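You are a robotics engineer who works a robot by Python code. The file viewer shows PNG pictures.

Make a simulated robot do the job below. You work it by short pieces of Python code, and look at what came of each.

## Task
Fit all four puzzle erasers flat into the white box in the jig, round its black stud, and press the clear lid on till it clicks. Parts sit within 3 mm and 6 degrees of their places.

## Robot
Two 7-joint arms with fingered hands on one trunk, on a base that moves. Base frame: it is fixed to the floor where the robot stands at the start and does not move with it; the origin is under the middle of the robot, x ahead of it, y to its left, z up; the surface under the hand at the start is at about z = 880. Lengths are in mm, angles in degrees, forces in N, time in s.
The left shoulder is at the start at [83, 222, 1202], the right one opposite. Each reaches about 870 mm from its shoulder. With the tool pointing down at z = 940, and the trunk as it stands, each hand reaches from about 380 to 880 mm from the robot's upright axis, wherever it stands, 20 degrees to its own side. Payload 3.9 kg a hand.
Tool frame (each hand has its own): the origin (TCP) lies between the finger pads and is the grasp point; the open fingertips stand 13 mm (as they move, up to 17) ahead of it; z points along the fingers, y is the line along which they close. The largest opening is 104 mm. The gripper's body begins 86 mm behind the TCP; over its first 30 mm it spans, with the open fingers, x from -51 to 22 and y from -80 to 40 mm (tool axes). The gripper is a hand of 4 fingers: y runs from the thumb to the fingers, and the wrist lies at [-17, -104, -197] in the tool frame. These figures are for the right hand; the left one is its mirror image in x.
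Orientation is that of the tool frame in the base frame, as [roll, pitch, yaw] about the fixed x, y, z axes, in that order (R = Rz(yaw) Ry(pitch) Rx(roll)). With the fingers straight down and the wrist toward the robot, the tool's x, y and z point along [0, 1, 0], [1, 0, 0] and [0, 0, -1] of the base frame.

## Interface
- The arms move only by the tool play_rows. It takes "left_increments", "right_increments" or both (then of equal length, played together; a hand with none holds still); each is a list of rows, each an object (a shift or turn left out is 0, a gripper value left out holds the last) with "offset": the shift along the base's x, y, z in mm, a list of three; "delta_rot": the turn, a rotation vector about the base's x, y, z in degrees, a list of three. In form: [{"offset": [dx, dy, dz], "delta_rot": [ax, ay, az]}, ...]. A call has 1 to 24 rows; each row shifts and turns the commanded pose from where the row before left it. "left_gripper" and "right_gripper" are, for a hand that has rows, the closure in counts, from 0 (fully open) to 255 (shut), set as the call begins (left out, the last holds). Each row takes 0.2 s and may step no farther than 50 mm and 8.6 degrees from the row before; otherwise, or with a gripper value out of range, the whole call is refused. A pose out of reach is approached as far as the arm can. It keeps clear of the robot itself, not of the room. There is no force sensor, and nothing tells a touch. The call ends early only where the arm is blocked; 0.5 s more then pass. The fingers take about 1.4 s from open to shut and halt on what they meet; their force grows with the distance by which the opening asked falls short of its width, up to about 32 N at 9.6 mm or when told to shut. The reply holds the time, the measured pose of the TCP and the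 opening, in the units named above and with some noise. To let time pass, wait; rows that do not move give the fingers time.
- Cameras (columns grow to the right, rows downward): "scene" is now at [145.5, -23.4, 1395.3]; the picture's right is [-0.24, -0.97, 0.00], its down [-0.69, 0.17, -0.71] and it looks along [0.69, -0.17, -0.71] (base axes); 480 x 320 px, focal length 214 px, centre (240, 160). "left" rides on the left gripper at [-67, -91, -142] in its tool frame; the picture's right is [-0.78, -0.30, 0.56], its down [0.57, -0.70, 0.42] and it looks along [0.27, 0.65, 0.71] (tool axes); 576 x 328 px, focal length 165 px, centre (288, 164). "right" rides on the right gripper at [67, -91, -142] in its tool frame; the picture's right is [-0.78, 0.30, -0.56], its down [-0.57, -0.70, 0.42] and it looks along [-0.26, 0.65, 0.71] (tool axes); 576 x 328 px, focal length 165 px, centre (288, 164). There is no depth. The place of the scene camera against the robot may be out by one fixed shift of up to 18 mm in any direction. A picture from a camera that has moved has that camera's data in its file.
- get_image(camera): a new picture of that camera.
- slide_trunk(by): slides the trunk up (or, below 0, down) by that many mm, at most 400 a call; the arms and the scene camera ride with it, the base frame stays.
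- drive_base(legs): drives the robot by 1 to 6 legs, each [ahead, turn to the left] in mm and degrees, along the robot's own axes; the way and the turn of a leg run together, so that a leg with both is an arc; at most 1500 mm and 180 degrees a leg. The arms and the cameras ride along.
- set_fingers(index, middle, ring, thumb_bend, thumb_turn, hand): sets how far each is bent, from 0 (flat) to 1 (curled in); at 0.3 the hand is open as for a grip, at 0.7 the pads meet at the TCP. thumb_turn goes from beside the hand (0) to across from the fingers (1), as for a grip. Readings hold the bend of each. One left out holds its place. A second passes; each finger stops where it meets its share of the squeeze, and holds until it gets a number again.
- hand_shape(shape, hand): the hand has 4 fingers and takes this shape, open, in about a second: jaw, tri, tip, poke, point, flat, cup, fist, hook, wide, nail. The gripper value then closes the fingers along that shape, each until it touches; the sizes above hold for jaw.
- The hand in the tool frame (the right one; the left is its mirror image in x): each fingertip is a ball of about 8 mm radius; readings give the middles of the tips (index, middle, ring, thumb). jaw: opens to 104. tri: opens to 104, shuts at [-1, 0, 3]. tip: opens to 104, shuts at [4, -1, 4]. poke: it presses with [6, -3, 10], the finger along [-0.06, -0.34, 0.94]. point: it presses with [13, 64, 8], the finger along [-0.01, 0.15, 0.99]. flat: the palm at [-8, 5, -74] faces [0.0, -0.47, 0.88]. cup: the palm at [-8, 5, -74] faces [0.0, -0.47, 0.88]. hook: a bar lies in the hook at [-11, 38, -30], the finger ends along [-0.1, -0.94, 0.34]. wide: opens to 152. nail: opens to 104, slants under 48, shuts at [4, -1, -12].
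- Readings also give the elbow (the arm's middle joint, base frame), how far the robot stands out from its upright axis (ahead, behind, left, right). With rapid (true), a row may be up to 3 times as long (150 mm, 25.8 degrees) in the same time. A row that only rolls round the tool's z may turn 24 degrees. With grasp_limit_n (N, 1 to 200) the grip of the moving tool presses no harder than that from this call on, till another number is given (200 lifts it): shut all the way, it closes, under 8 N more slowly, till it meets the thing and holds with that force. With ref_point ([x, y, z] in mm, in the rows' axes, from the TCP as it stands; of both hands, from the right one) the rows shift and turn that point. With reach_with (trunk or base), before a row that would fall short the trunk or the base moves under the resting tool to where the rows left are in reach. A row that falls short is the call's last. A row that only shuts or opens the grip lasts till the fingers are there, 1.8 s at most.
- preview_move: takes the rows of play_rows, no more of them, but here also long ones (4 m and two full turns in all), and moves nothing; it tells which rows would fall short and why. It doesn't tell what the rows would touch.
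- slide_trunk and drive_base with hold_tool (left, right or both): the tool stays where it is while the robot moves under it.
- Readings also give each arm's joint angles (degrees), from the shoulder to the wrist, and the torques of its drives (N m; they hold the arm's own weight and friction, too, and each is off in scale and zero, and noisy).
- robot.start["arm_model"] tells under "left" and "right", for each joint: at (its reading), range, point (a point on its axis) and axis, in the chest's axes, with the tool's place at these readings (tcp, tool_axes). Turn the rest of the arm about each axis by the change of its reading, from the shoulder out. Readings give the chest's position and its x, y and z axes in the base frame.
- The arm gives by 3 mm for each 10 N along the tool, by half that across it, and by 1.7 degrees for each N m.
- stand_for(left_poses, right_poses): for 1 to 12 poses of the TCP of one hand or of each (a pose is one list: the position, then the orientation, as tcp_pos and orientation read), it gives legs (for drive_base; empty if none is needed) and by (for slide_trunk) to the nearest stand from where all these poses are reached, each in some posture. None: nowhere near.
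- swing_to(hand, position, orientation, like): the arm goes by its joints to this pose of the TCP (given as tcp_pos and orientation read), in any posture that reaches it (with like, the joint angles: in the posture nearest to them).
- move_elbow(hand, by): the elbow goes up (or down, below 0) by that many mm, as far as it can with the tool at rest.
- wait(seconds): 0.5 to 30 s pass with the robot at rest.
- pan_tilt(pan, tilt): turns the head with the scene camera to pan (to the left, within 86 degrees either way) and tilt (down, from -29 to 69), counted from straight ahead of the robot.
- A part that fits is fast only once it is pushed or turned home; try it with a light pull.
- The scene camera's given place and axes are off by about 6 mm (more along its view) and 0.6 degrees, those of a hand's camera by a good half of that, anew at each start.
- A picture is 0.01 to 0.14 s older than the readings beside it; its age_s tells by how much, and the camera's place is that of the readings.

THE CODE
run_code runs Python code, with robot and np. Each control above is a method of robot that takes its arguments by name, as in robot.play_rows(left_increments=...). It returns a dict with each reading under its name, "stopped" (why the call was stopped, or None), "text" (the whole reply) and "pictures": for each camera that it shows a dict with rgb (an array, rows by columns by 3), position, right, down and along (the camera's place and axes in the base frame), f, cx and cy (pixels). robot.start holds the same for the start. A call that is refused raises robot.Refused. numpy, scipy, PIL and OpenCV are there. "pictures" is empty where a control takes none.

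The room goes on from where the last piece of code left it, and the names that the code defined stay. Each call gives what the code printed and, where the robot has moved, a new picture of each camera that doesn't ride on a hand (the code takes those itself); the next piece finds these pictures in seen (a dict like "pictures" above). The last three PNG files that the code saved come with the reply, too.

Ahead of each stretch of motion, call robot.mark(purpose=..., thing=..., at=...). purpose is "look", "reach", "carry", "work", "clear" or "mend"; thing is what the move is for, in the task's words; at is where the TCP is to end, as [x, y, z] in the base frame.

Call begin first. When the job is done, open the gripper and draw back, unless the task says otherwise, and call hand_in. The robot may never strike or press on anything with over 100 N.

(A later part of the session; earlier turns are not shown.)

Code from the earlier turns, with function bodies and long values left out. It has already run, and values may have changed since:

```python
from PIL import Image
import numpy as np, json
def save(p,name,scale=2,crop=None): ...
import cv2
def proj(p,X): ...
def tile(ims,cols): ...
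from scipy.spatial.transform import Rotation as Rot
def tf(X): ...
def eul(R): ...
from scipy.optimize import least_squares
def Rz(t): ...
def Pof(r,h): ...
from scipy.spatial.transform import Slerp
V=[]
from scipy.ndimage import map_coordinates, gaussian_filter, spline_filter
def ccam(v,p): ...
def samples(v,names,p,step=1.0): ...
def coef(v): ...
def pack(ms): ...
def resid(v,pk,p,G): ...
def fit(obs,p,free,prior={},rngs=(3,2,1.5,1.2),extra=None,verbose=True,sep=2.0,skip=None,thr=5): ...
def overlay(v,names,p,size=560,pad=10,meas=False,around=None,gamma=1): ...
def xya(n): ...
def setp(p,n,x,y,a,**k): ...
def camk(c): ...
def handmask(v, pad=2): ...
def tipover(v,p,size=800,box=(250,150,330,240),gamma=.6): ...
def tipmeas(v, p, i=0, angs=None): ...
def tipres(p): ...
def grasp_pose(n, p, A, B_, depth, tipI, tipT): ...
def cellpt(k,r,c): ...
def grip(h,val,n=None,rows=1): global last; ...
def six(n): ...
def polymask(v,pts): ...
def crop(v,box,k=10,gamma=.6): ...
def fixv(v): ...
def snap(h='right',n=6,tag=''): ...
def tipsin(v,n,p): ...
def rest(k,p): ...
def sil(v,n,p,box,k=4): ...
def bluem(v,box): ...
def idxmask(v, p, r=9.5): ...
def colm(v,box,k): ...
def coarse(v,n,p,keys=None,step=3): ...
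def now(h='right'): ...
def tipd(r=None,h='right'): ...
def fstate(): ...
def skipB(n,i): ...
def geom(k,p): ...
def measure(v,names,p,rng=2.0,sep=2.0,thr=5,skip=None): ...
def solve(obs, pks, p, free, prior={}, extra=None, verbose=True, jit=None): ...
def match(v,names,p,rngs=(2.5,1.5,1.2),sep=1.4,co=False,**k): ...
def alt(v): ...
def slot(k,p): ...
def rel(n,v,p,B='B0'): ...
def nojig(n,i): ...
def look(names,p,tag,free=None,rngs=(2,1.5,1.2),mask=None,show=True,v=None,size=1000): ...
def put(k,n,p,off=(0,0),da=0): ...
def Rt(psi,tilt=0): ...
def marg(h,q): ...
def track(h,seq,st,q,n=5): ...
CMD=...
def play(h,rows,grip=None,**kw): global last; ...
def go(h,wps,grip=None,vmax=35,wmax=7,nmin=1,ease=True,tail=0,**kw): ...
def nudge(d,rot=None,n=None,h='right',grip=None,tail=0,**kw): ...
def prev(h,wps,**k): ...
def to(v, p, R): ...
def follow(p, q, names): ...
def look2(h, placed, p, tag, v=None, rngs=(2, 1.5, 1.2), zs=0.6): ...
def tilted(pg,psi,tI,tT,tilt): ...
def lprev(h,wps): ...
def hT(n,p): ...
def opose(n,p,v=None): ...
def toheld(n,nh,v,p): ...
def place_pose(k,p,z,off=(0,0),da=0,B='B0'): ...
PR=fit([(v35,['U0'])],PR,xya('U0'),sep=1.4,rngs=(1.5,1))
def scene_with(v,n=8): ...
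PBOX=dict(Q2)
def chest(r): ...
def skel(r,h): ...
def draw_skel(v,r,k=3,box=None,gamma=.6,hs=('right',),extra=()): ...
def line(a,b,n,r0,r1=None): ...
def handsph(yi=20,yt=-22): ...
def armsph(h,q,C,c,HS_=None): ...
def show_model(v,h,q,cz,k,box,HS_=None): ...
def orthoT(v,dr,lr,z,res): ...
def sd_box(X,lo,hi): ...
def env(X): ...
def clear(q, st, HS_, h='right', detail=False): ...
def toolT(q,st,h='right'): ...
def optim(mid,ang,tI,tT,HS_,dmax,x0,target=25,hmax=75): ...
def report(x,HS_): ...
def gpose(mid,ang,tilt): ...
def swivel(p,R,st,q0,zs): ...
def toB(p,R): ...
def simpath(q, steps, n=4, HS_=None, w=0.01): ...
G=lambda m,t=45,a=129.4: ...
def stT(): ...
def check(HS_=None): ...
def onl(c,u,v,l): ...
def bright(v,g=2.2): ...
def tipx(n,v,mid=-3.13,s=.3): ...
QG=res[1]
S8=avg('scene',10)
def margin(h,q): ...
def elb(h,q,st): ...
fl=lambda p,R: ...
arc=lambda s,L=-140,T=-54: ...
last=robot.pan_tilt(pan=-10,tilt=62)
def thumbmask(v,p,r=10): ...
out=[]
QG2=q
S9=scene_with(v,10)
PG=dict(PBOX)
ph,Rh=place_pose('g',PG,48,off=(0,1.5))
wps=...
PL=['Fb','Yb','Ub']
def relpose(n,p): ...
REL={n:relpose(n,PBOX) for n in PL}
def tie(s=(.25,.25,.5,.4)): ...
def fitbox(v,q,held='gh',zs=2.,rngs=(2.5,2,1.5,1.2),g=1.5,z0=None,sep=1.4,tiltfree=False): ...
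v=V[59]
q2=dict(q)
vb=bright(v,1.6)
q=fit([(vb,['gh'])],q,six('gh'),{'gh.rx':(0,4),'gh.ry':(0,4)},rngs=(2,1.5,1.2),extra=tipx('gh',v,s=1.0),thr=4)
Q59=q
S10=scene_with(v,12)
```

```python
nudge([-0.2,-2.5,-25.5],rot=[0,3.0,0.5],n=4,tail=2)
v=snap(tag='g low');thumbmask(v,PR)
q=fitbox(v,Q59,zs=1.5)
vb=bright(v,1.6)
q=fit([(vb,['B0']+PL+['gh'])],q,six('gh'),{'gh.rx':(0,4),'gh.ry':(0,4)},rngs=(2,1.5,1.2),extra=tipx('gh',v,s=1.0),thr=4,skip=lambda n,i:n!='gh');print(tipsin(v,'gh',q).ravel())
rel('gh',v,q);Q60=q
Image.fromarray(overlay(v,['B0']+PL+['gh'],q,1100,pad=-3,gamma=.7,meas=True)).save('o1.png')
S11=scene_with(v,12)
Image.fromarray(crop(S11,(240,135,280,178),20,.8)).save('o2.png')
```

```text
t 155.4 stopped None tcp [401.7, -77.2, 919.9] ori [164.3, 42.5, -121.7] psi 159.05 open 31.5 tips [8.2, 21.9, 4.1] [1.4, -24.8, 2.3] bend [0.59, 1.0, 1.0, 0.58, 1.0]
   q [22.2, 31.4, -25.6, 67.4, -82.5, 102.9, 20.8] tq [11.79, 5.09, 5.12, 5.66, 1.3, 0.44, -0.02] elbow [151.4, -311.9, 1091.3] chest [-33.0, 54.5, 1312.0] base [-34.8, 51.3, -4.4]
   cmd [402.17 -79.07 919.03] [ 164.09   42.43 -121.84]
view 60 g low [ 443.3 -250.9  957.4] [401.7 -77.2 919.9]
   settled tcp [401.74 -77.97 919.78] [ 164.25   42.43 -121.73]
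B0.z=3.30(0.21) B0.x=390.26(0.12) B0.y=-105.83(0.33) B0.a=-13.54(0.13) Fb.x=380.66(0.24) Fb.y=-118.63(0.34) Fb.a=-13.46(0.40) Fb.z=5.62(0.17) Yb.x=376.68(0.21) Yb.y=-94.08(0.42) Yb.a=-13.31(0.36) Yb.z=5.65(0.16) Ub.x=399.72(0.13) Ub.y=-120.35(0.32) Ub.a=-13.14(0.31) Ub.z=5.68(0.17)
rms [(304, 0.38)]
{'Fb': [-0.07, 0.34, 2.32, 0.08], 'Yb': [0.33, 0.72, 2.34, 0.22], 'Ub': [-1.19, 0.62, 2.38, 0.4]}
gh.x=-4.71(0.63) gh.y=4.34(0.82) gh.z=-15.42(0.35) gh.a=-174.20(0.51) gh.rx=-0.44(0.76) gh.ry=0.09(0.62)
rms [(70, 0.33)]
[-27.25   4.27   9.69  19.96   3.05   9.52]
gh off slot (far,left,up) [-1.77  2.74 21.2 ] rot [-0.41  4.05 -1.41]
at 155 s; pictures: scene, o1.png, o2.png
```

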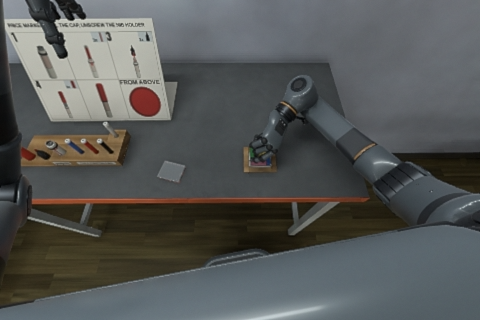

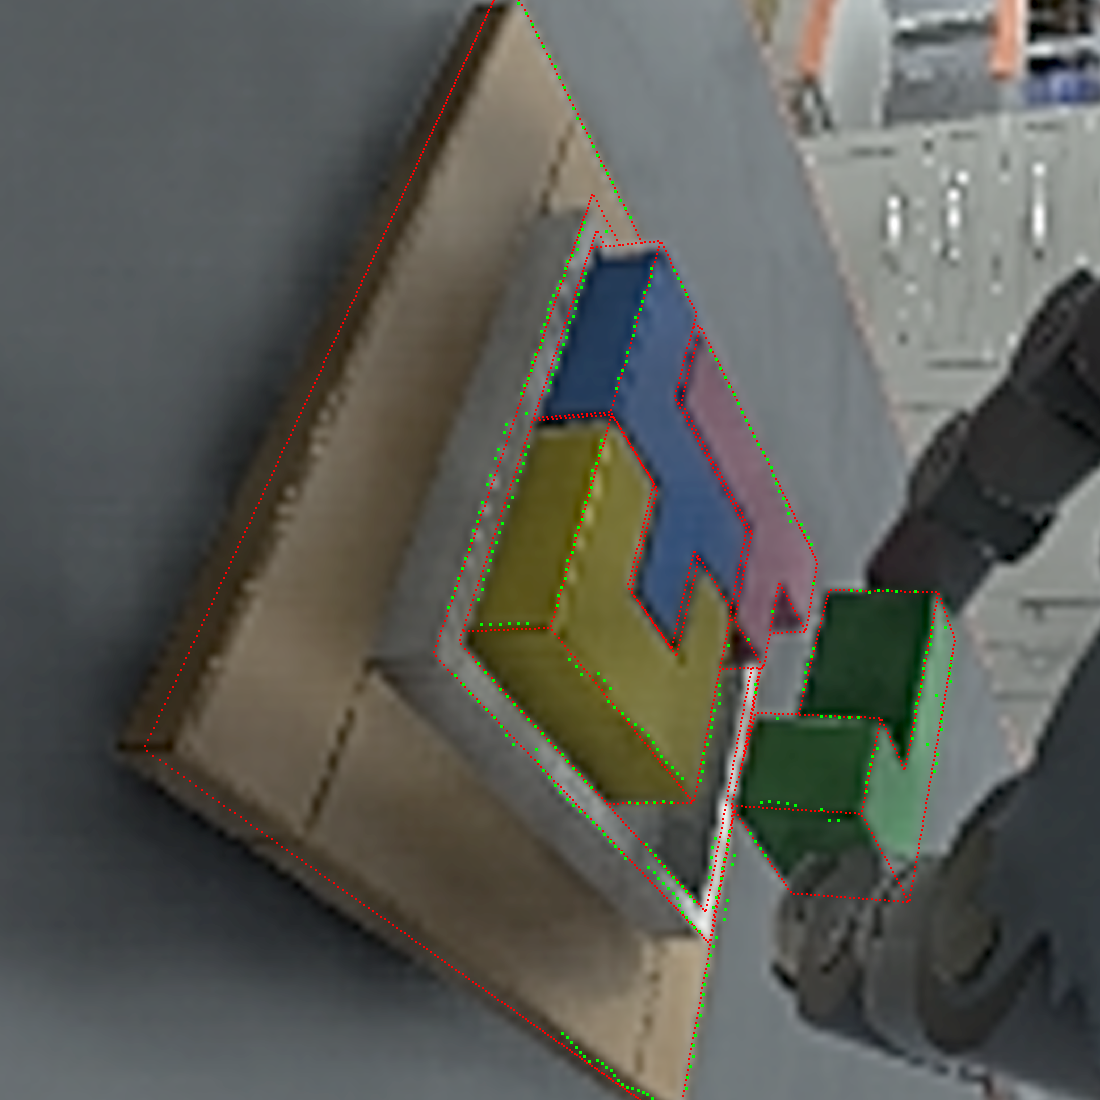

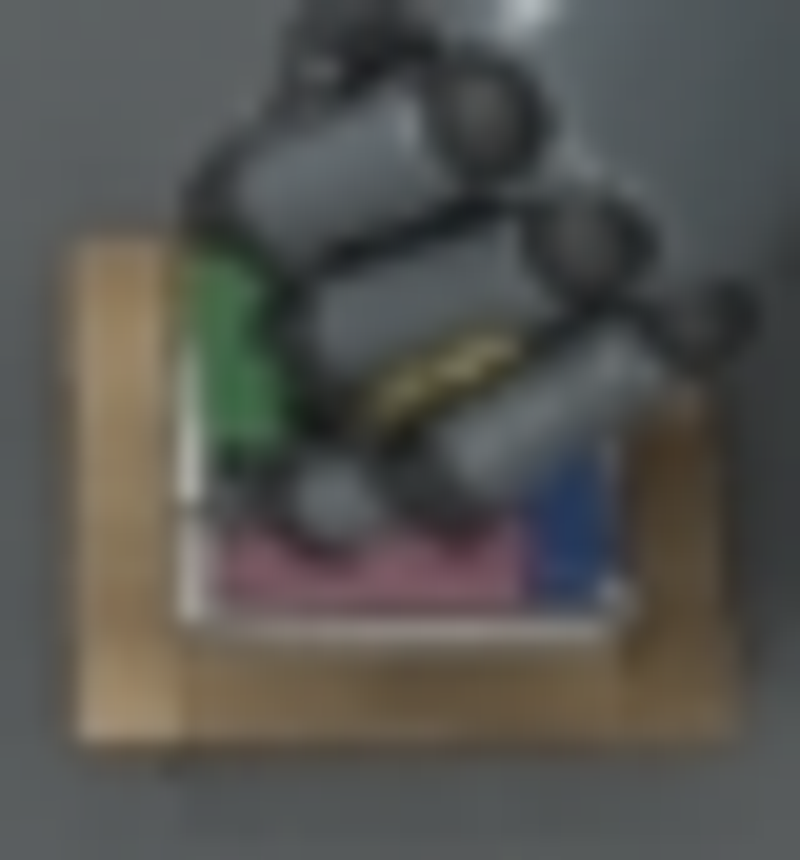

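```python
def jitv(v,d):
    M=Rot.from_rotvec(d[3:],degrees=True).as_matrix();w=dict(v);piv=v.get('tcp',v['position']) if v.get('cam')!='scene' else v['position']
    for k in ('right','down','along'):w[k]=M@v[k]
    w['position']=piv+M@(v['position']-piv)+d[:3]
    if v.get('cam')!='scene':w['R']=M@v['R'];w['tcp']=v['tcp']+d[:3]
    return w
def fixview(v,names,p,d0=None,sig=(3,3,3,.3,.3,.3),rngs=(2,1.5,1.2,1.0),skip=None,sep=1.4,thr=5,verbose=True):
    coef(v);d=np.zeros(6) if d0 is None else np.array(d0,float);sig=np.array(sig)
    for rg in rngs:
        pk=pack(measure(jitv(v,d),names,p,rg,sep,thr,skip))
        def f(x):
            r_=resid(jitv(v,x-1),pk,p,{})/.35;r_=np.sign(r_)*np.sqrt(np.log1p(r_**2));return np.concatenate([r_,(x-1)/sig])
        s=least_squares(f,d+1,diff_step=1e-4);d=s.x-1
    r_=resid(jitv(v,d),pk,p,{})
    if verbose:print('jit',d.round(2),'sd',np.sqrt(np.diag(np.linalg.pinv(s.jac.T@s.jac))).round(2),len(r_),'rms %.2f cost %.1f'%(np.sqrt(np.mean(r_**2)),s.cost))
    return jitv(v,d),d
W0=dict(Q59);setp(W0,'gh',-4.9,4.0,-173.2,z=-15.1,rx=-.6,ry=.9)
nm=['B0']+PL+['gh'];sk=lambda n,i:nojig(n,i) or n=='gh'
ims=[]
for k,d0s in ((59,[(0,0,0),(0,1.5,0),(0,-1.5,0)]),(60,[(0.5,2.5,.8),(0.3,0,1.5),(0,-1.5,2)])):
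    vb=bright(V[k],1.5)
    for d0 in d0s:
        w,d=fixview(vb,nm,W0,[*d0,0,0,0],skip=sk);rel('gh',w,W0)
    ims.append(overlay(w,['B0']+PL+['gh'],W0,900,pad=-3,gamma=.9,meas=True,around=PL+['gh']))
Image.fromarray(tile(ims,2)).save('o1.png')
```

```text
jit [ 0.03  0.07 -0.07  0.04  0.09  0.02] sd [0.1  0.19 0.15 0.1  0.12 0.1 ] 342 rms 0.28 cost 62.3
gh off slot (far,left,up) [-0.14  4.1  47.27] rot [-0.11  0.35 -1.05]
jit [ 0.03  0.07 -0.07  0.04  0.09  0.02] sd [0.1  0.19 0.15 0.1  0.12 0.1 ] 342 rms 0.28 cost 62.3
gh off slot (far,left,up) [-0.14  4.1  47.27] rot [-0.11  0.35 -1.05]
jit [ 0.03  0.07 -0.07  0.04  0.09  0.02] sd [0.1  0.19 0.15 0.1  0.12 0.1 ] 342 rms 0.28 cost 62.3
gh off slot (far,left,up) [-0.14  4.1  47.27] rot [-0.11  0.35 -1.05]
jit [ 0.9   1.82  1.17 -0.23  0.07  0.04] sd [0.11 0.29 0.14 0.11 0.11 0.12] 305 rms 0.37 cost 82.1
gh off slot (far,left,up) [-1.18  2.42 21.83] rot [-0.56  3.24 -0.29]
jit [ 0.9   1.82  1.17 -0.23  0.07  0.03] sd [0.11 0.29 0.14 0.11 0.11 0.12] 305 rms 0.37 cost 82.1
gh off slot (far,left,up) [-1.18  2.42 21.83] rot [-0.56  3.24 -0.29]
jit [ 0.91  1.81  1.17 -0.23  0.08  0.03] sd [0.11 0.29 0.14 0.11 0.11 0.12] 304 rms 0.37 cost 82.0
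gh off slot (far,left,up) [-1.18  2.41 21.83] rot [-0.56  3.24 -0.29]
at 155 s; pictures: o1.png
```

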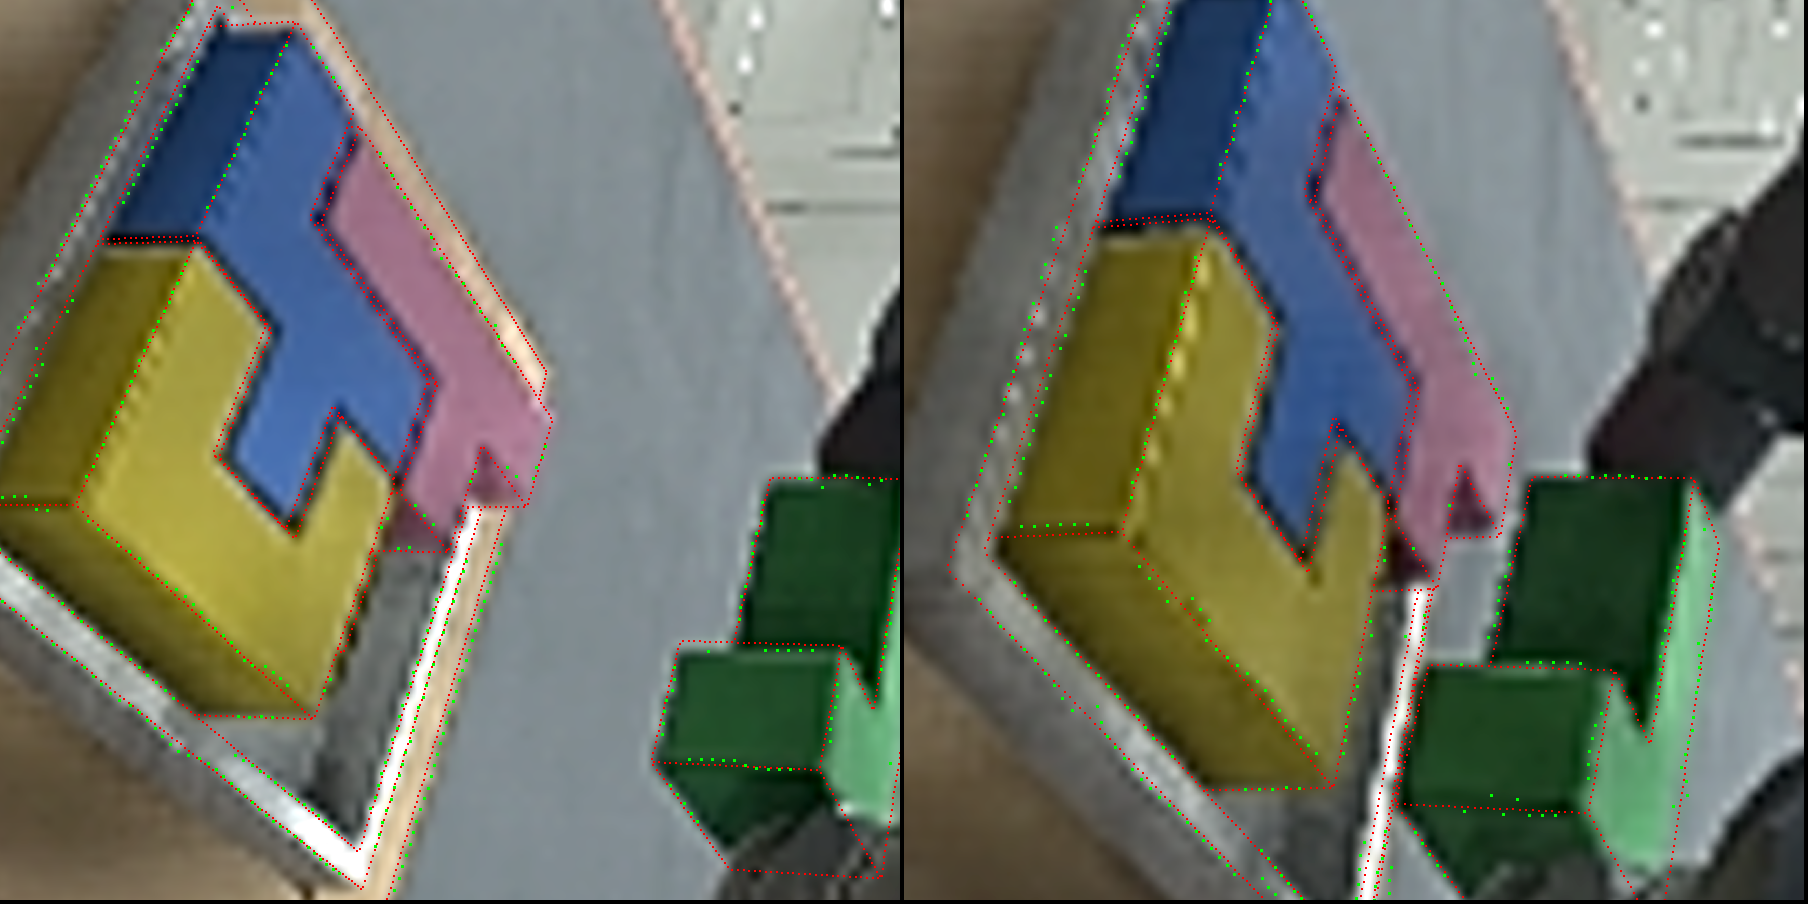

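```python
nudge([1.8,-1.1,-2.5],rot=[0.4,0,0.2],n=1)
nudge([0,0,-5.0],n=2,tail=2)
v=snap(tag='g in');thumbmask(v,PR);vb=bright(v,1.5)
w,d=fixview(vb,nm,W0,[.9,1.5,1.2,0,0,0],skip=sk,rngs=(2.5,2,1.5,1.2,1));rel('gh',w,W0)
q=fit([(w,nm)],W0,six('gh'),{'gh.rx':(-.6,1.5),'gh.ry':(.9,1.5),'gh.y':(4,.7),'gh.a':(-173.2,1)},rngs=(2,1.5,1.2),extra=tipx('gh',w,s=1.0),thr=4,skip=lambda n,i:n!='gh');print(tipsin(w,'gh',q).ravel());rel('gh',w,q)
Image.fromarray(overlay(w,nm,q,1100,pad=3,gamma=.9,meas=True,around=PL+['gh'])).save('o1.png')
S12=scene_with(v,12)
Image.fromarray(crop(S12,(240,135,280,178),20,.8)).save('o2.png')
```

```text
t 156.0 stopped None tcp [402.7, -79.7, 918.7] ori [163.9, 43.0, -121.8] psi 159.34 open 31.4 tips [8.2, 21.9, 4.1] [0.1, -24.7, 3.0] bend [0.59, 1.0, 1.0, 0.58, 1.0]
   q [22.4, 31.2, -25.7, 66.3, -82.3, 103.0, 19.6] tq [11.64, 5.7, 5.06, 5.4, 1.32, 0.52, 0.02] elbow [149.5, -312.7, 1092.0] chest [-32.9, 54.4, 1312.0] base [-34.8, 51.3, -4.4]
   cmd [403.66 -80.56 916.53] [ 163.92   42.81 -121.75]
t 156.9 stopped None tcp [403.4, -78.7, 913.5] ori [163.9, 43.0, -121.8] psi 159.34 open 31.5 tips [8.2, 21.9, 4.1] [0.1, -24.7, 3.0] bend [0.59, 1.0, 1.0, 0.58, 1.0]
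   q [22.5, 31.1, -26.0, 65.4, -82.4, 102.8, 19.0] tq [10.11, 4.86, 4.95, 4.81, 0.68, 0.27, 0.06] elbow [151.4, -312.6, 1090.2] chest [-33.4, 54.7, 1312.1] base [-34.8, 51.3, -4.4]
   cmd [403.66 -80.56 911.53] [ 163.92   42.81 -121.75]
view 61 g in [ 445.3 -253.2  948.1] [403.4 -78.7 913.5]
   settled tcp [403.87 -79.89 912.12] [ 163.97   42.98 -121.94]
jit [-0.63  3.42  1.36 -0.22  0.24  0.35] sd [0.14 0.34 0.15 0.13 0.12 0.15] 270 rms 0.35 cost 66.2
gh off slot (far,left,up) [-0.55  2.41 14.3 ] rot [-0.02  3.44  0.02]
gh.x=-4.71(0.44) gh.y=3.82(0.59) gh.z=-15.00(0.22) gh.a=-172.91(0.51) gh.rx=-0.76(0.59) gh.ry=1.06(0.51)
rms [(59, 0.34)]
[-27.04   4.4    9.73  20.26   3.52   9.15]
gh off slot (far,left,up) [-0.72  2.61 14.41] rot [0.14 3.26 0.31]
at 157 s; pictures: scene, o1.png, o2.png
```

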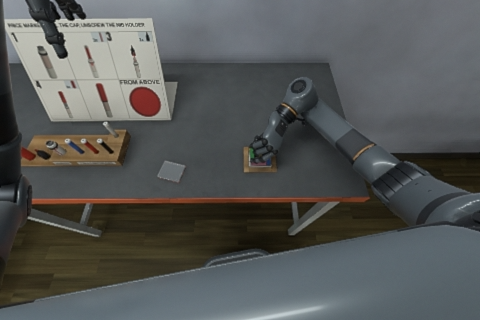

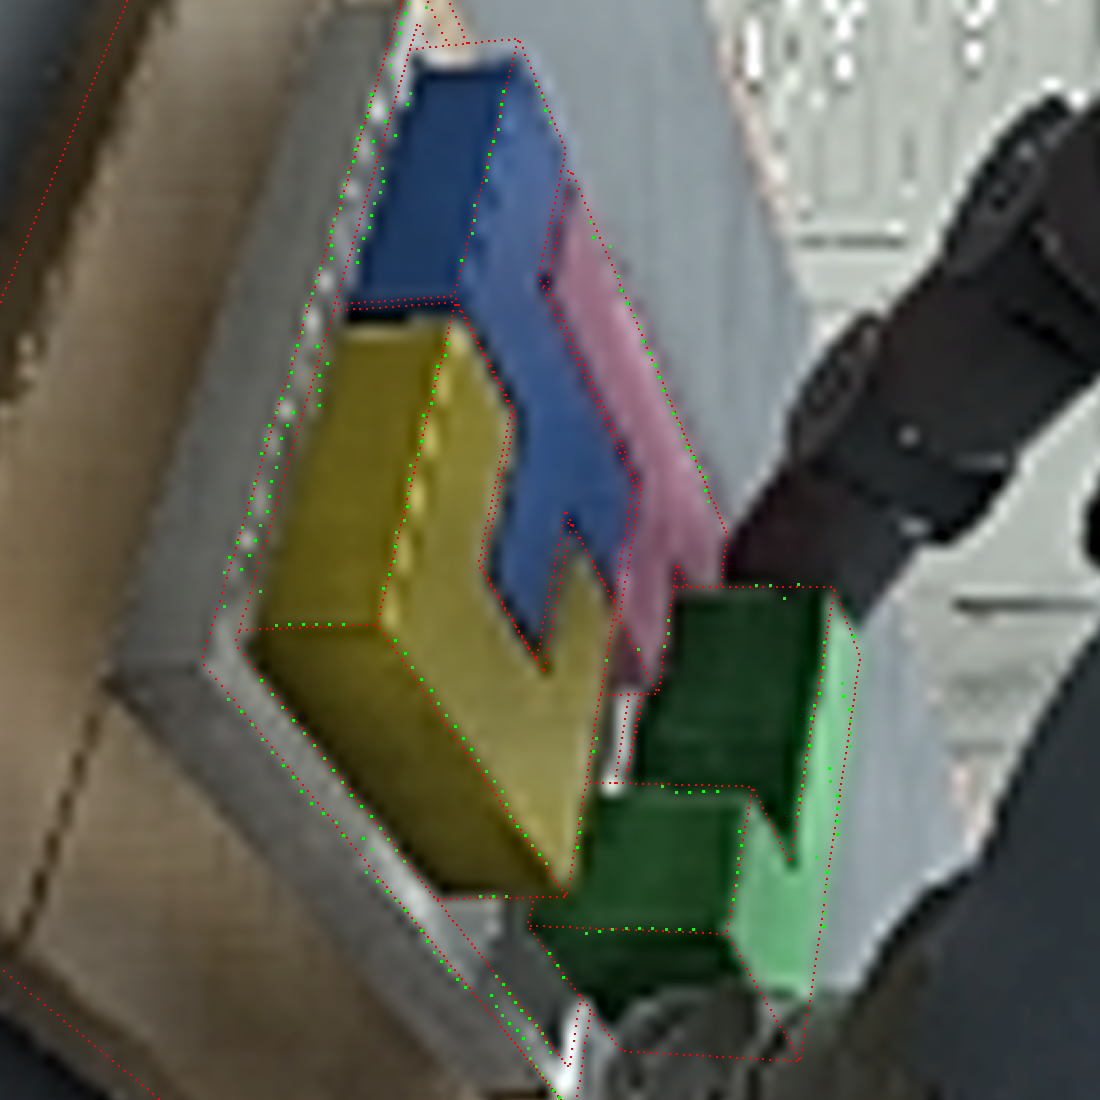

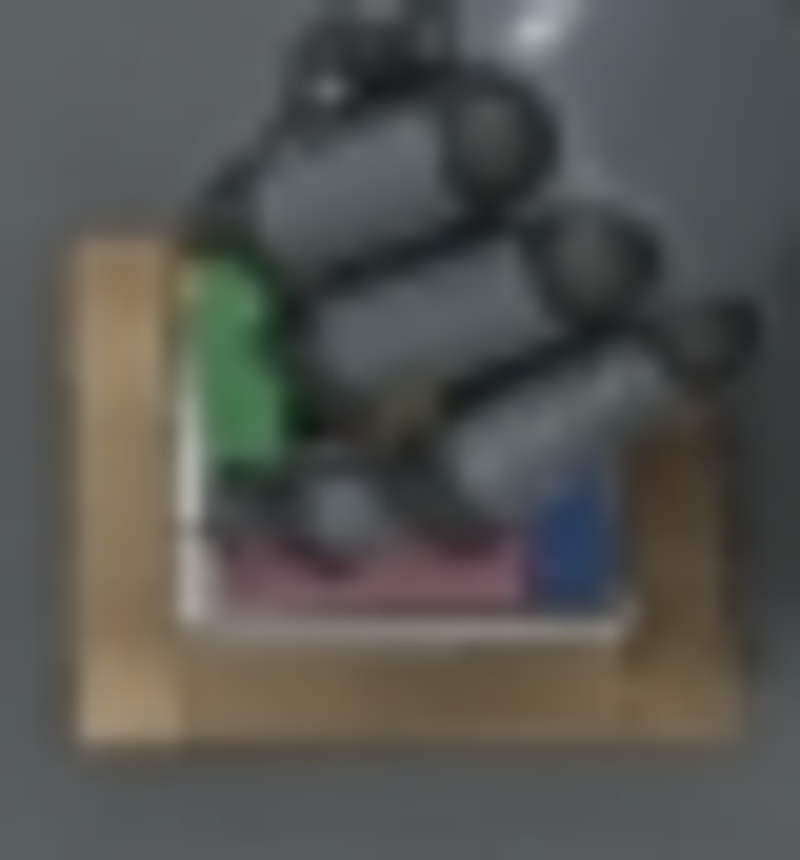

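```python
np.set_printoptions(linewidth=200,suppress=True)
for nm_,S in (('S9',S9),('S11',S11),('S12',S12)):
    print(nm_,S['position'].round(1))
    for rows in ((149,154),(154,157),(163,165)):
        pr=S['rgb'][rows[0]:rows[1],241:258].astype(float).mean(0)
        print(rows);print(pr.T.round().astype(int))
Rb,tb=opose('B0',W0);print(Rb.T@(S12['position']-tb))
```

```text
S9 [  89.9   31.7 1484.5]
(149, 154)
[[ 65  67  93 134 139 137 131 104 136 131 128 126 126 124 123 121 127]
 [ 68  64  82 114 115 113 111  90 130 127 126 124 124 123 121 118 120]
 [ 67  59  66  87  81  80  82  70 116 117 116 115 115 114 112 102  87]]
(154, 157)
[[ 64  63  85 135 139 139 128 113 159 140 132 130 129  89  75  76  96]
 [ 67  62  75 116 116 116 110 103 158 143 137 133 128  82  62  61  80]
 [ 67  57  60  89  83  83  83  86 150 138 133 130 126  83  64  54  50]]
(163, 165)
[[ 64  64  80 118 120 120 110 105 152 126 122 126 127 127 128 128 128]
 [ 68  64  72 100  98  98  92  94 144 108  92  86  86  85  86  86  86]
 [ 68  60  60  78  70  69  68  78 138 111 101 100  99  98 100 100 100]]
S11 [  89.7   31.7 1485. ]
(149, 154)
[[ 65  66  91 127 131 131 128  93  81  54  47  40  27  24  35  58  61]
 [ 68  65  81 109 109 108 110  86  93  84  82  66  42  31  39  62  66]
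 [ 68  60  66  84  78  77  82  62  69  54  53  45  31  28  40  64  69]]
(154, 157)
[[ 63  62  80 126 128 126 120 102 123  65  45  48  42  23  18  22  30]
 [ 66  61  71 109 107 105 104  96 133  91  81  83  68  37  22  24  30]
 [ 66  57  58  86  77  75  79  77 116  68  51  54  46  26  19  23  26]]
(163, 165)
[[ 64  64  81 112 114 114 108 102 141 107  88  94  96  93  87  85  88]
 [ 67  64  73  96  94  94  91  91 134  96  66  65  66  64  60  59  60]
 [ 68  60  62  75  68  66  67  74 127  96  70  73  75  72  68  67  68]]
S12 [  89.3   31.9 1485.1]
(149, 154)
[[ 66  66  92 129 132 131 128  92  88  65  55  50  27  21  31  48  58]
 [ 68  64  81 110 110 109 109  84 100  98  99  87  49  31  36  53  64]
 [ 68  59  66  85  79  77  81  59  74  64  62  57  33  25  36  54  66]]
(154, 157)
[[ 64  62  80 125 128 125 119 102 125  69  50  52  52  21  16  27  33]
 [ 67  61  72 108 108 105 103  96 135 100  96 100  89  41  24  29  35]
 [ 67  57  58  84  78  75  78  77 117  72  58  61  59  25  18  28  34]]
(163, 165)
[[ 64  64  81 112 116 114 106 102 150 116  84  84  88  87  78  68  76]
 [ 67  64  73  96  96  94  90  92 144 106  66  60  64  62  56  48  55]
 [ 67  60  62  76  69  67  66  76 136 106  70  66  71  70  62  54  61]]
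[-325.01995659   60.3810281   601.27397411]
at 157 s; pictures: none, as the robot has not moved
```

```python
play('right',[dict(offset=[float(x) for x in Rz(-13.6)@np.array(d)]) for d in ([0,0,1.1],[0.1,-0.9,0],[0.1,-1.1,0],[0,0,0],[0,0,0])])
v=snap(n=10,tag='g slid');thumbmask(v,PR);vb=bright(v,1.5)
w,d=fixview(vb,nm,W0,[-.6,2.5,1.3,0,0,0],skip=sk,rngs=(2.5,2,1.5,1.2,1));rel('gh',w,W0)
Image.fromarray(overlay(w,nm,W0,1100,pad=3,gamma=.9,meas=True,around=PL+['gh'])).save('o1.png')
S13=scene_with(v,12)
for rows in ((149,154),(154,157),(163,165)):
    print(rows);print(S13['rgb'][rows[0]:rows[1],241:258].astype(float).mean(0).T.round().astype(int))
def shift(a,b,m):
    # translation of picture b against a inside the mask m
    A=cv2.GaussianBlur(a['rgb'].astype('float32'),(0,0),.6);B=cv2.GaussianBlur(b['rgb'].astype('float32'),(0,0),.6);yy,xx=np.nonzero(m)
    def f(x):
        Bv=np.stack([map_coordinates(B[...,k],[yy+x[1]-1,xx+x[0]-1],order=3) for k in range(3)],1);return (Bv*x[2]+x[3]-1-A[yy,xx]).ravel()
    return least_squares(f,[1,1,1,1.],loss='soft_l1',f_scale=3,diff_step=1e-3).x[:2]-1
def patch(c,X,r=4):
    m=np.zeros((328,576),'uint8');u=proj(c,X)[0];cv2.circle(m,(int(u[0]),int(u[1])),r,1,-1);return m
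w61,_=fixview(bright(V[61],1.5),nm,W0,[-.63,3.42,1.36,-.22,.24,.35],skip=sk,rngs=(1.2,1));c61=ccam(w61,W0)
Rb,tb=opose('B0',W0);P=lambda f,l,z:tb+Rb@np.array([f,l,z])
pts=dict(Ufr=P(23.3,-30,17.2),Ufr_low=P(23.3,-30,12),Ufl=P(23.3,6.4,17.2),Fnr=P(-24.5,-30.4,17.2),boxfr=P(28.4,-34.6,3.5),boxfr_top=P(28.4,-34.6,10),boxnr=P(-28.4,-34.6,6),FY=P(-12.5,-18.5,17.2),gfoot=P(25,9,26),gnear=P(-11,22,29))
for k,X in pts.items():
    e=(proj(c61,X+Rb@np.array([-.2,2.0,-.5]))-proj(c61,X))[0]
    print(k,shift(V[61],V[62],patch(c61,X)).round(2),'if still',e.round(2))
```

```text
t 158.0 stopped None tcp [402.1, -80.9, 913.1] ori [163.9, 43.0, -122.0] psi 159.14 open 31.5 tips [8.2, 21.9, 4.1] [0.1, -24.7, 3.0] bend [0.59, 1.0, 1.0, 0.58, 1.0]
   q [22.3, 31.3, -25.8, 65.6, -82.3, 102.9, 18.9] tq [11.26, 5.2, 5.08, 5.53, 1.09, 0.41, 0.05] elbow [147.5, -313.5, 1090.9] chest [-33.0, 54.6, 1312.0] base [-34.8, 51.3, -4.4]
   cmd [403.38 -82.55 912.63] [ 163.92   42.81 -121.75]
view 62 g slid [ 444.4 -256.1  949.7] [402.1 -80.9 913.1]
   settled tcp [403.28 -82.71 913.73] [ 164.04   43.04 -121.98]
jit [-0.41  4.74 -0.27 -0.14  0.51  0.22] sd [0.15 0.33 0.16 0.13 0.12 0.16] 264 rms 0.35 cost 67.3
gh off slot (far,left,up) [-0.63  0.86 14.27] rot [ 0.04  3.65 -0.19]
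(149, 154)
[[ 66  66  88 126 131 129 126  92 106  69  57  55  45  27  26  31  46]
 [ 68  65  78 108 109 107 107  81 108  90  97  98  78  44  33  35  51]
 [ 69  60  64  83  78  76  79  60  89  64  61  62  51  31  29  36  53]]
(154, 157)
[[ 64  63  81 124 128 126 117 100 145  65  48  49  49  43  21  27  34]
 [ 67  63  72 108 108 106 100  92 149  85  86  96  92  72  33  27  32]
 [ 68  59  59  84  78  76  76  76 137  66  54  57  57  48  22  24  32]]
(163, 165)
[[ 64  64  80 112 114 114 105 100 138  96  86  88  94  92  88  77  72]
 [ 67  64  72  96  95  96  88  90 132  87  68  63  66  66  63  56  50]
 [ 67  60  61  75  68  68  65  74 126  87  72  70  75  73  70  62  57]]
jit [-0.63  3.42  1.36 -0.22  0.24  0.35] sd [0.14 0.34 0.15 0.13 0.12 0.15] 270 rms 0.35 cost 66.2
Ufr [0.8  1.36] if still [0.4  1.22]
Ufr_low [0.92 1.56] if still [0.49 1.21]
Ufl [0.4 0.4] if still [0.16 0.75]
Fnr [0.55 1.52] if still [0.2 1.5]
boxfr [1.22 1.51] if still [0.73 1.21]
boxfr_top [0.97 1.69] if still [0.62 1.23]
boxnr [0.85 1.5 ] if still [0.34 1.54]
FY [0.41 1.51] if still [0.18 1.28]
gfoot [-0.1  -0.08] if still [0.05 0.72]
gnear [-0.   -0.03] if still [-0.05  0.85]
at 158 s; pictures: scene, o1.png
```

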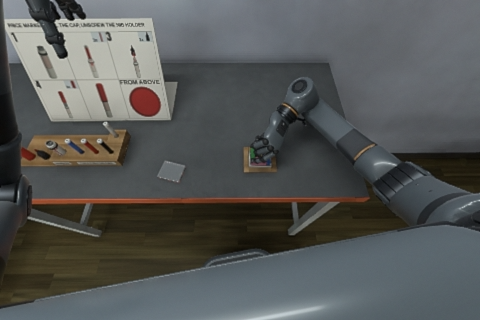

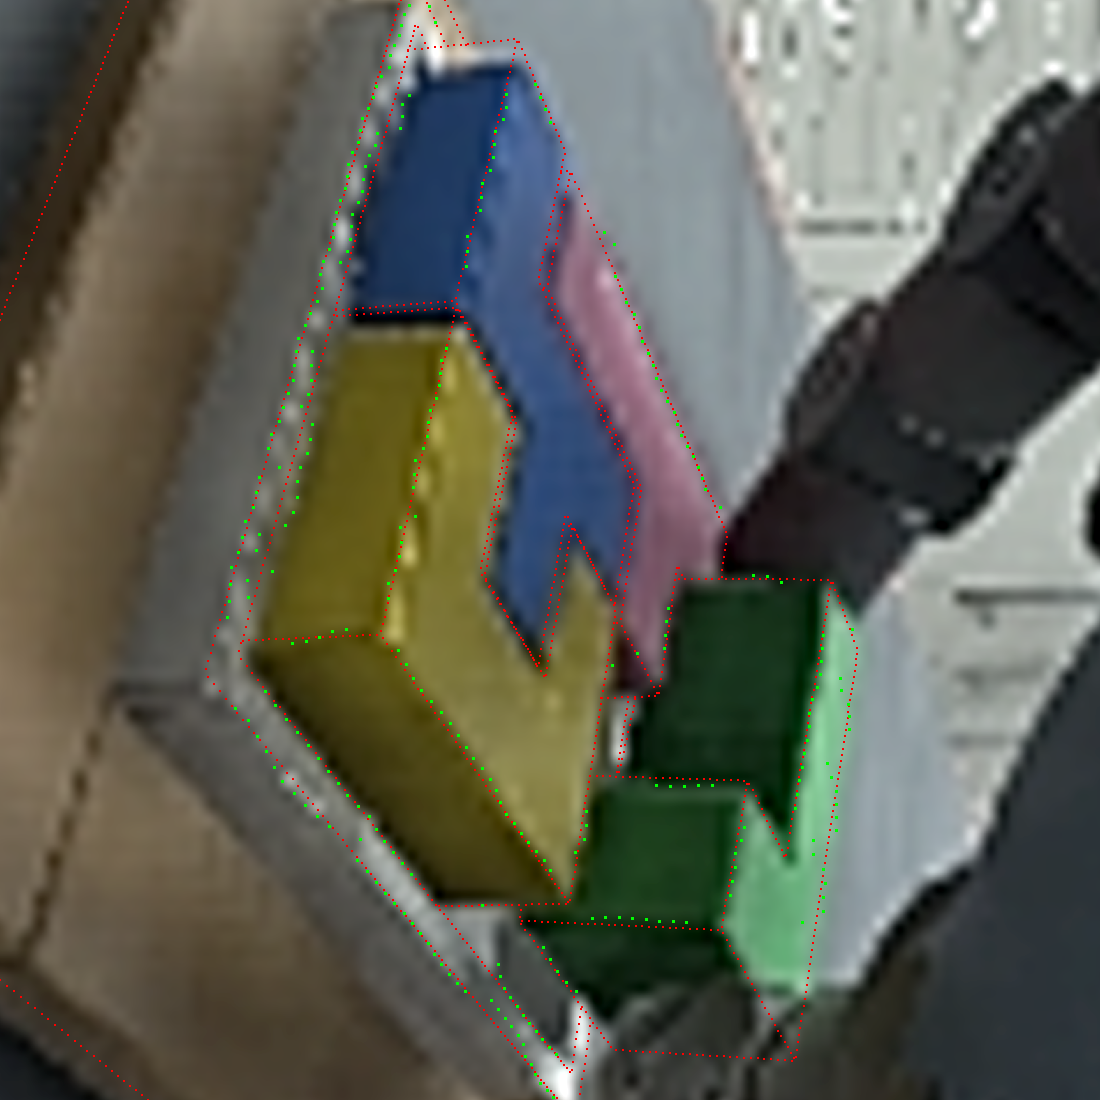

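```python
nudge([0.2,-0.45,0.1],n=1,tail=1)
grip('right',152,rows=4)
v=snap(n=8,tag='g released');thumbmask(v,PR);vb=bright(v,1.5)
W1=dict(W0);put('g','gb',W1);W1['gb.z']=W1['Ub.z']
w,d=fixview(vb,['B0']+PL+['gb'],W1,[-.4,4,0,0,0,0],skip=lambda n,i:nojig(n,i) or n=='gb',rngs=(2.5,2,1.5,1.2,1))
Image.fromarray(overlay(w,['B0']+PL+['gb'],W1,1100,pad=10,gamma=.9,around=PL+['gb'])).save('o1.png')
S14=scene_with(v,12)
Image.fromarray(crop(S14,(240,135,280,178),20,.8)).save('o2.png')
```

```text
t 158.5 stopped None tcp [402.1, -81.0, 913.1] ori [163.9, 42.9, -121.9] psi 159.22 open 31.5 tips [8.2, 21.9, 4.1] [0.1, -24.7, 3.0] bend [0.59, 1.0, 1.0, 0.58, 1.0]
   q [22.3, 31.3, -25.9, 65.6, -82.3, 102.9, 18.9] tq [11.65, 5.98, 5.14, 5.43, 0.97, 0.41, 0.04] elbow [147.5, -313.5, 1090.9] chest [-33.0, 54.6, 1312.0] base [-34.8, 51.3, -4.4]
   cmd [403.47 -83.04 912.73] [ 163.92   42.81 -121.75]
t 160.3 stopped None tcp [402.3, -81.1, 913.0] ori [164.0, 42.9, -121.8] psi 159.24 open 41.3 tips [8.4, 28.0, 2.6] [-1.1, -30.0, 3.1] bend [0.54, 0.93, 0.95, 0.54, 1.0]
   q [22.4, 31.3, -25.9, 65.6, -82.4, 102.9, 18.9] tq [11.14, 5.41, 5.04, 5.24, 1.38, 0.48, -0.01] elbow [147.5, -313.5, 1090.9] chest [-33.0, 54.5, 1312.0] base [-34.8, 51.3, -4.4]
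view 63 g released [ 444.7 -256.2  949.7] [402.3 -81.1 913. ]
   settled tcp [403.56 -82.84 913.61] [ 164.1    43.03 -121.92]
jit [ 0.38  3.44 -0.13 -0.29  0.35 -0.01] sd [0.15 0.39 0.18 0.15 0.13 0.16] 246 rms 0.34 cost 64.3
at 160 s; pictures: scene, o1.png, o2.png
```

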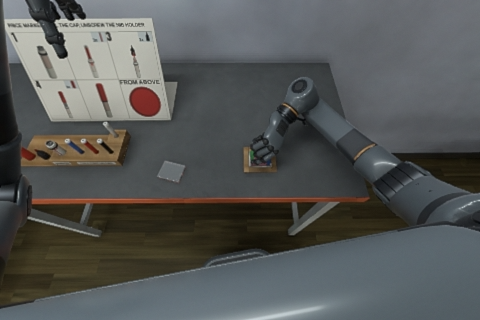

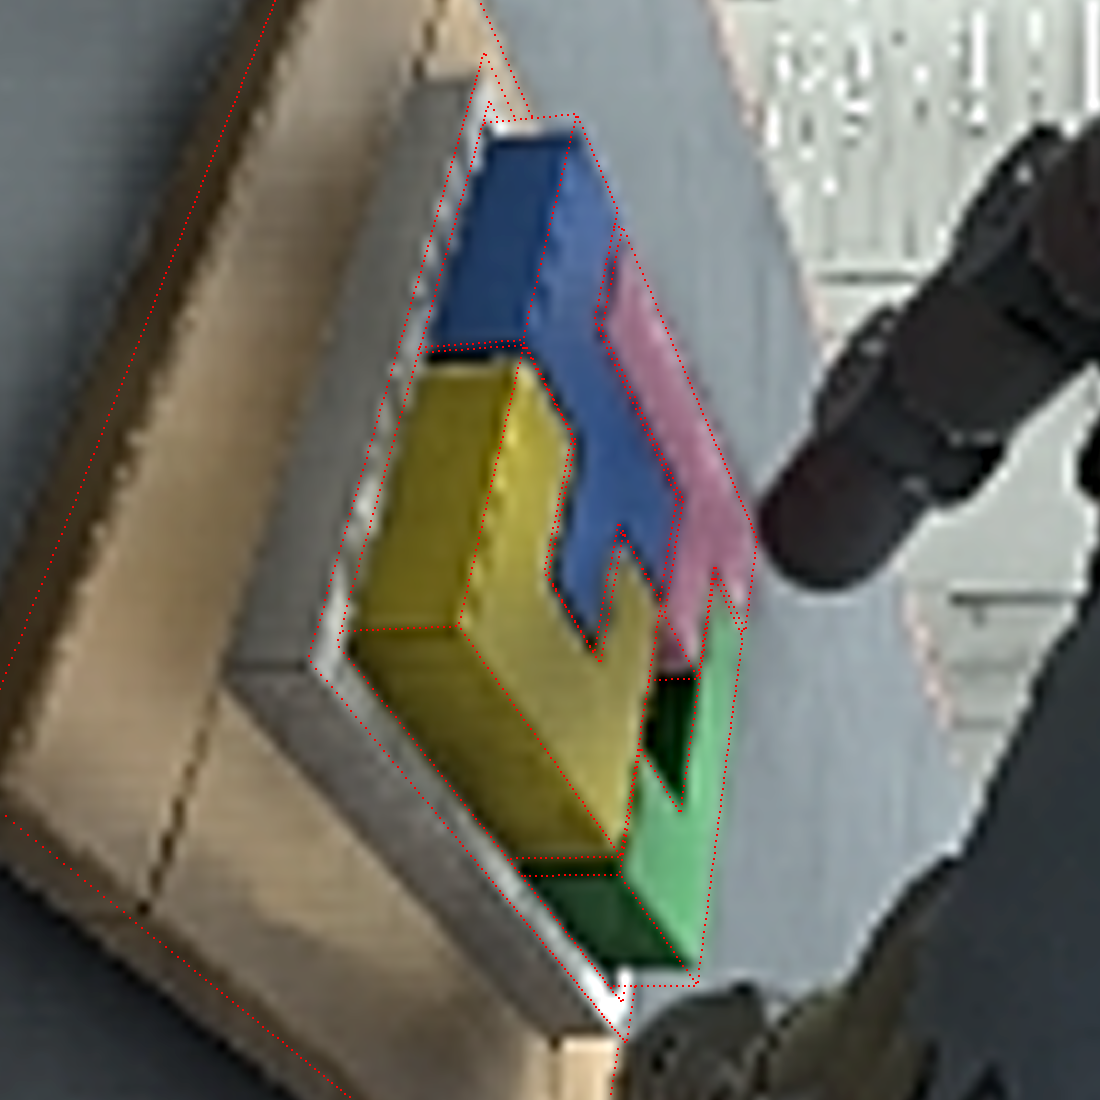

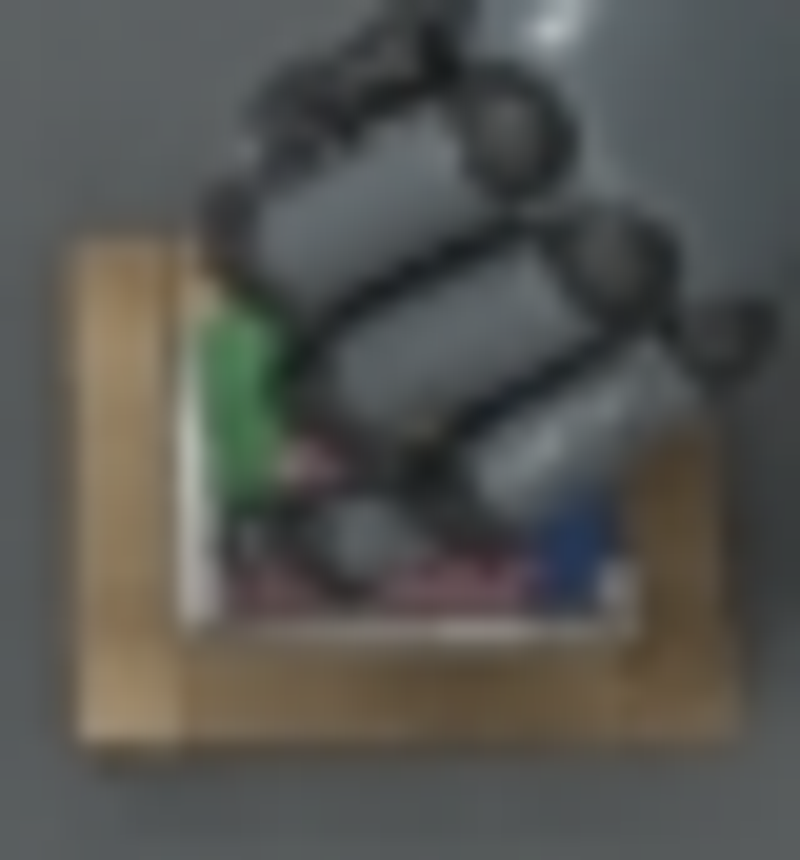

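```python
p0,R0=CMD['right'];B=Rz(-13.6)
pe=p0+B@np.array([0,-135,50.])
robot.mark(purpose='clear',thing='green puzzle eraser',at=[float(x) for x in pe.round()])
wps=[(p0+B@np.array([0,-5,14.]),R0),(p0+B@np.array([0,-45,38.]),R0),(pe,R0)]
lprev('right',wps)
go('right',wps,vmax=30,tail=1)
v=snap(n=8,tag='right parked');save(v,'o2.png',2)
S15=scene_with(v,12)
Image.fromarray(crop(S15,(240,135,280,178),20,.8)).save('o1.png')
```

```text
every row is in reach

t 162.4 stopped None tcp [371.0, -211.4, 964.1] ori [163.8, 42.9, -122.0] psi 159.19 open 41.6 tips [8.4, 28.0, 2.6] [-1.1, -30.0, 3.1] bend [0.54, 0.93, 0.95, 0.54, 1.0]
   q [20.4, 55.8, -33.0, 71.9, -62.2, 105.2, 11.7] tq [10.37, 10.01, 6.86, 3.49, 1.18, 0.48, 0.04] elbow [112.9, -405.6, 1159.6] chest [-31.6, 53.2, 1313.6] base [-34.8, 51.3, -4.4]
   cmd [ 371.73 -214.25  962.73] [ 163.92   42.81 -121.75]
view 64 right parked [ 413.7 -385.7  999.4] [ 371.  -211.4  964.1]
   settled tcp [ 372.39 -212.32  963.63] [ 163.89   43.01 -122.04]
at 162 s; pictures: scene, o2.png, o1.png
```

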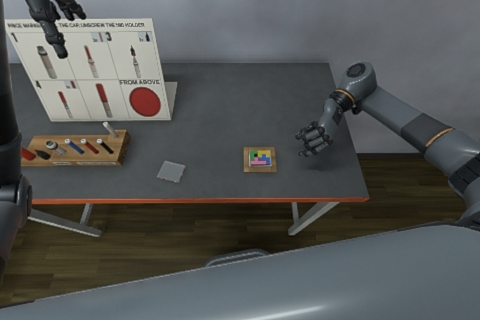

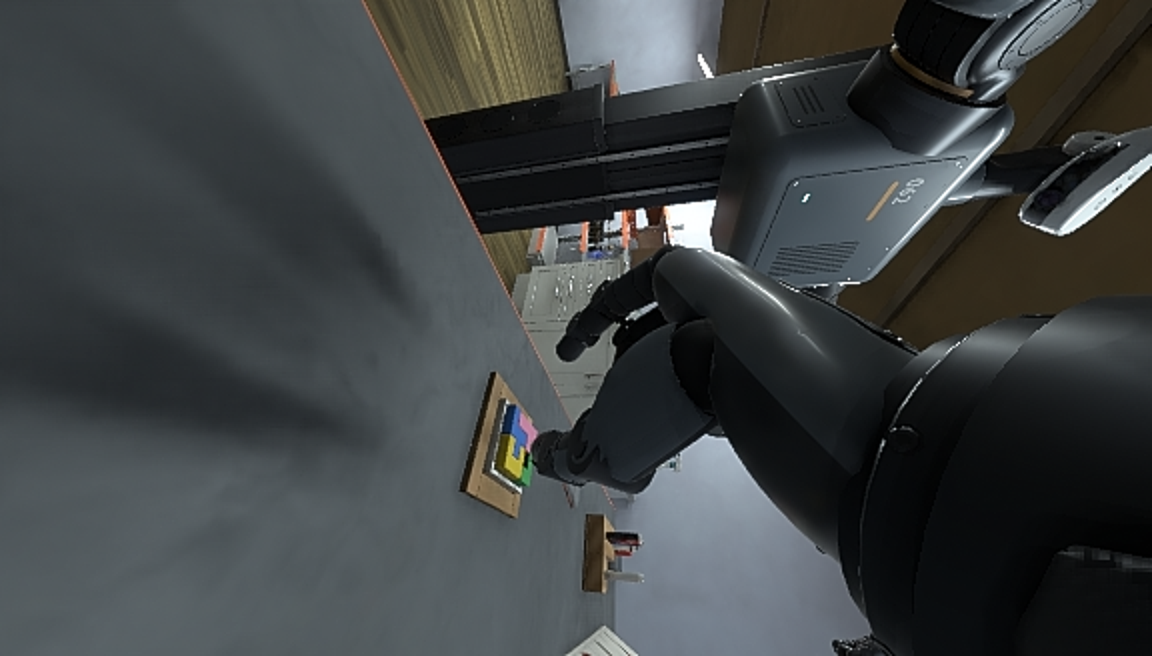

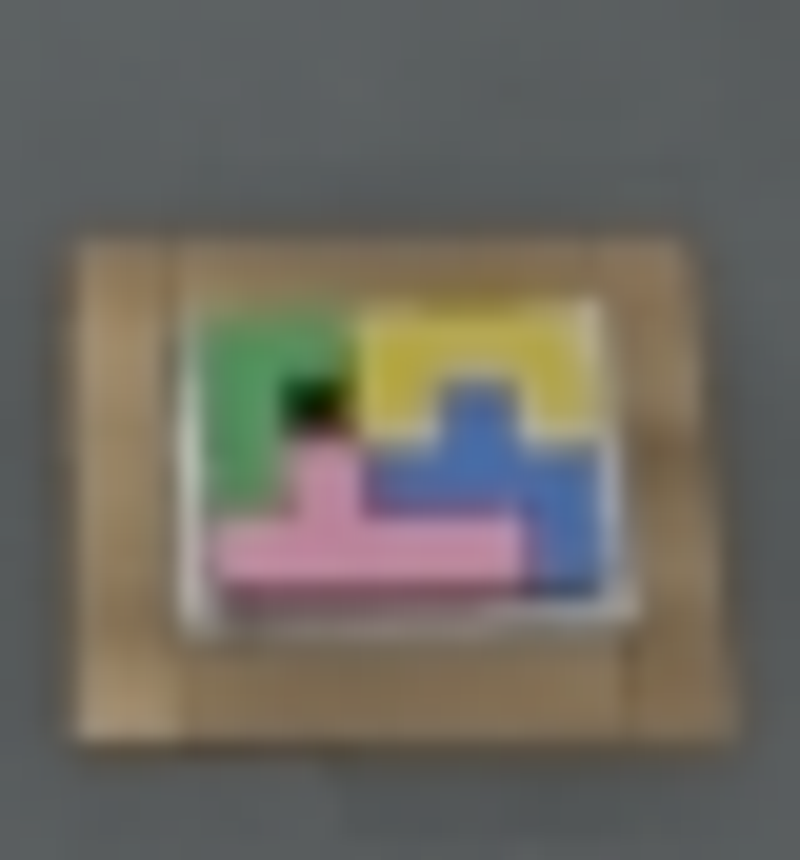

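```python
PLd=dict(W0);PLd.update(la=29.5,lb=36,lh=11);setp(PLd,'L0',414,172,-30,z=0)
ims=[]
for s in (S8,S15,V[44],V[57],V[58],V[45]):
    ims.append(overlay(s,['L0'],PLd,500,pad=6,gamma=.8))
Image.fromarray(tile(ims,3)).save('o1.png')
```

```text
at 162 s; pictures: o1.png
```

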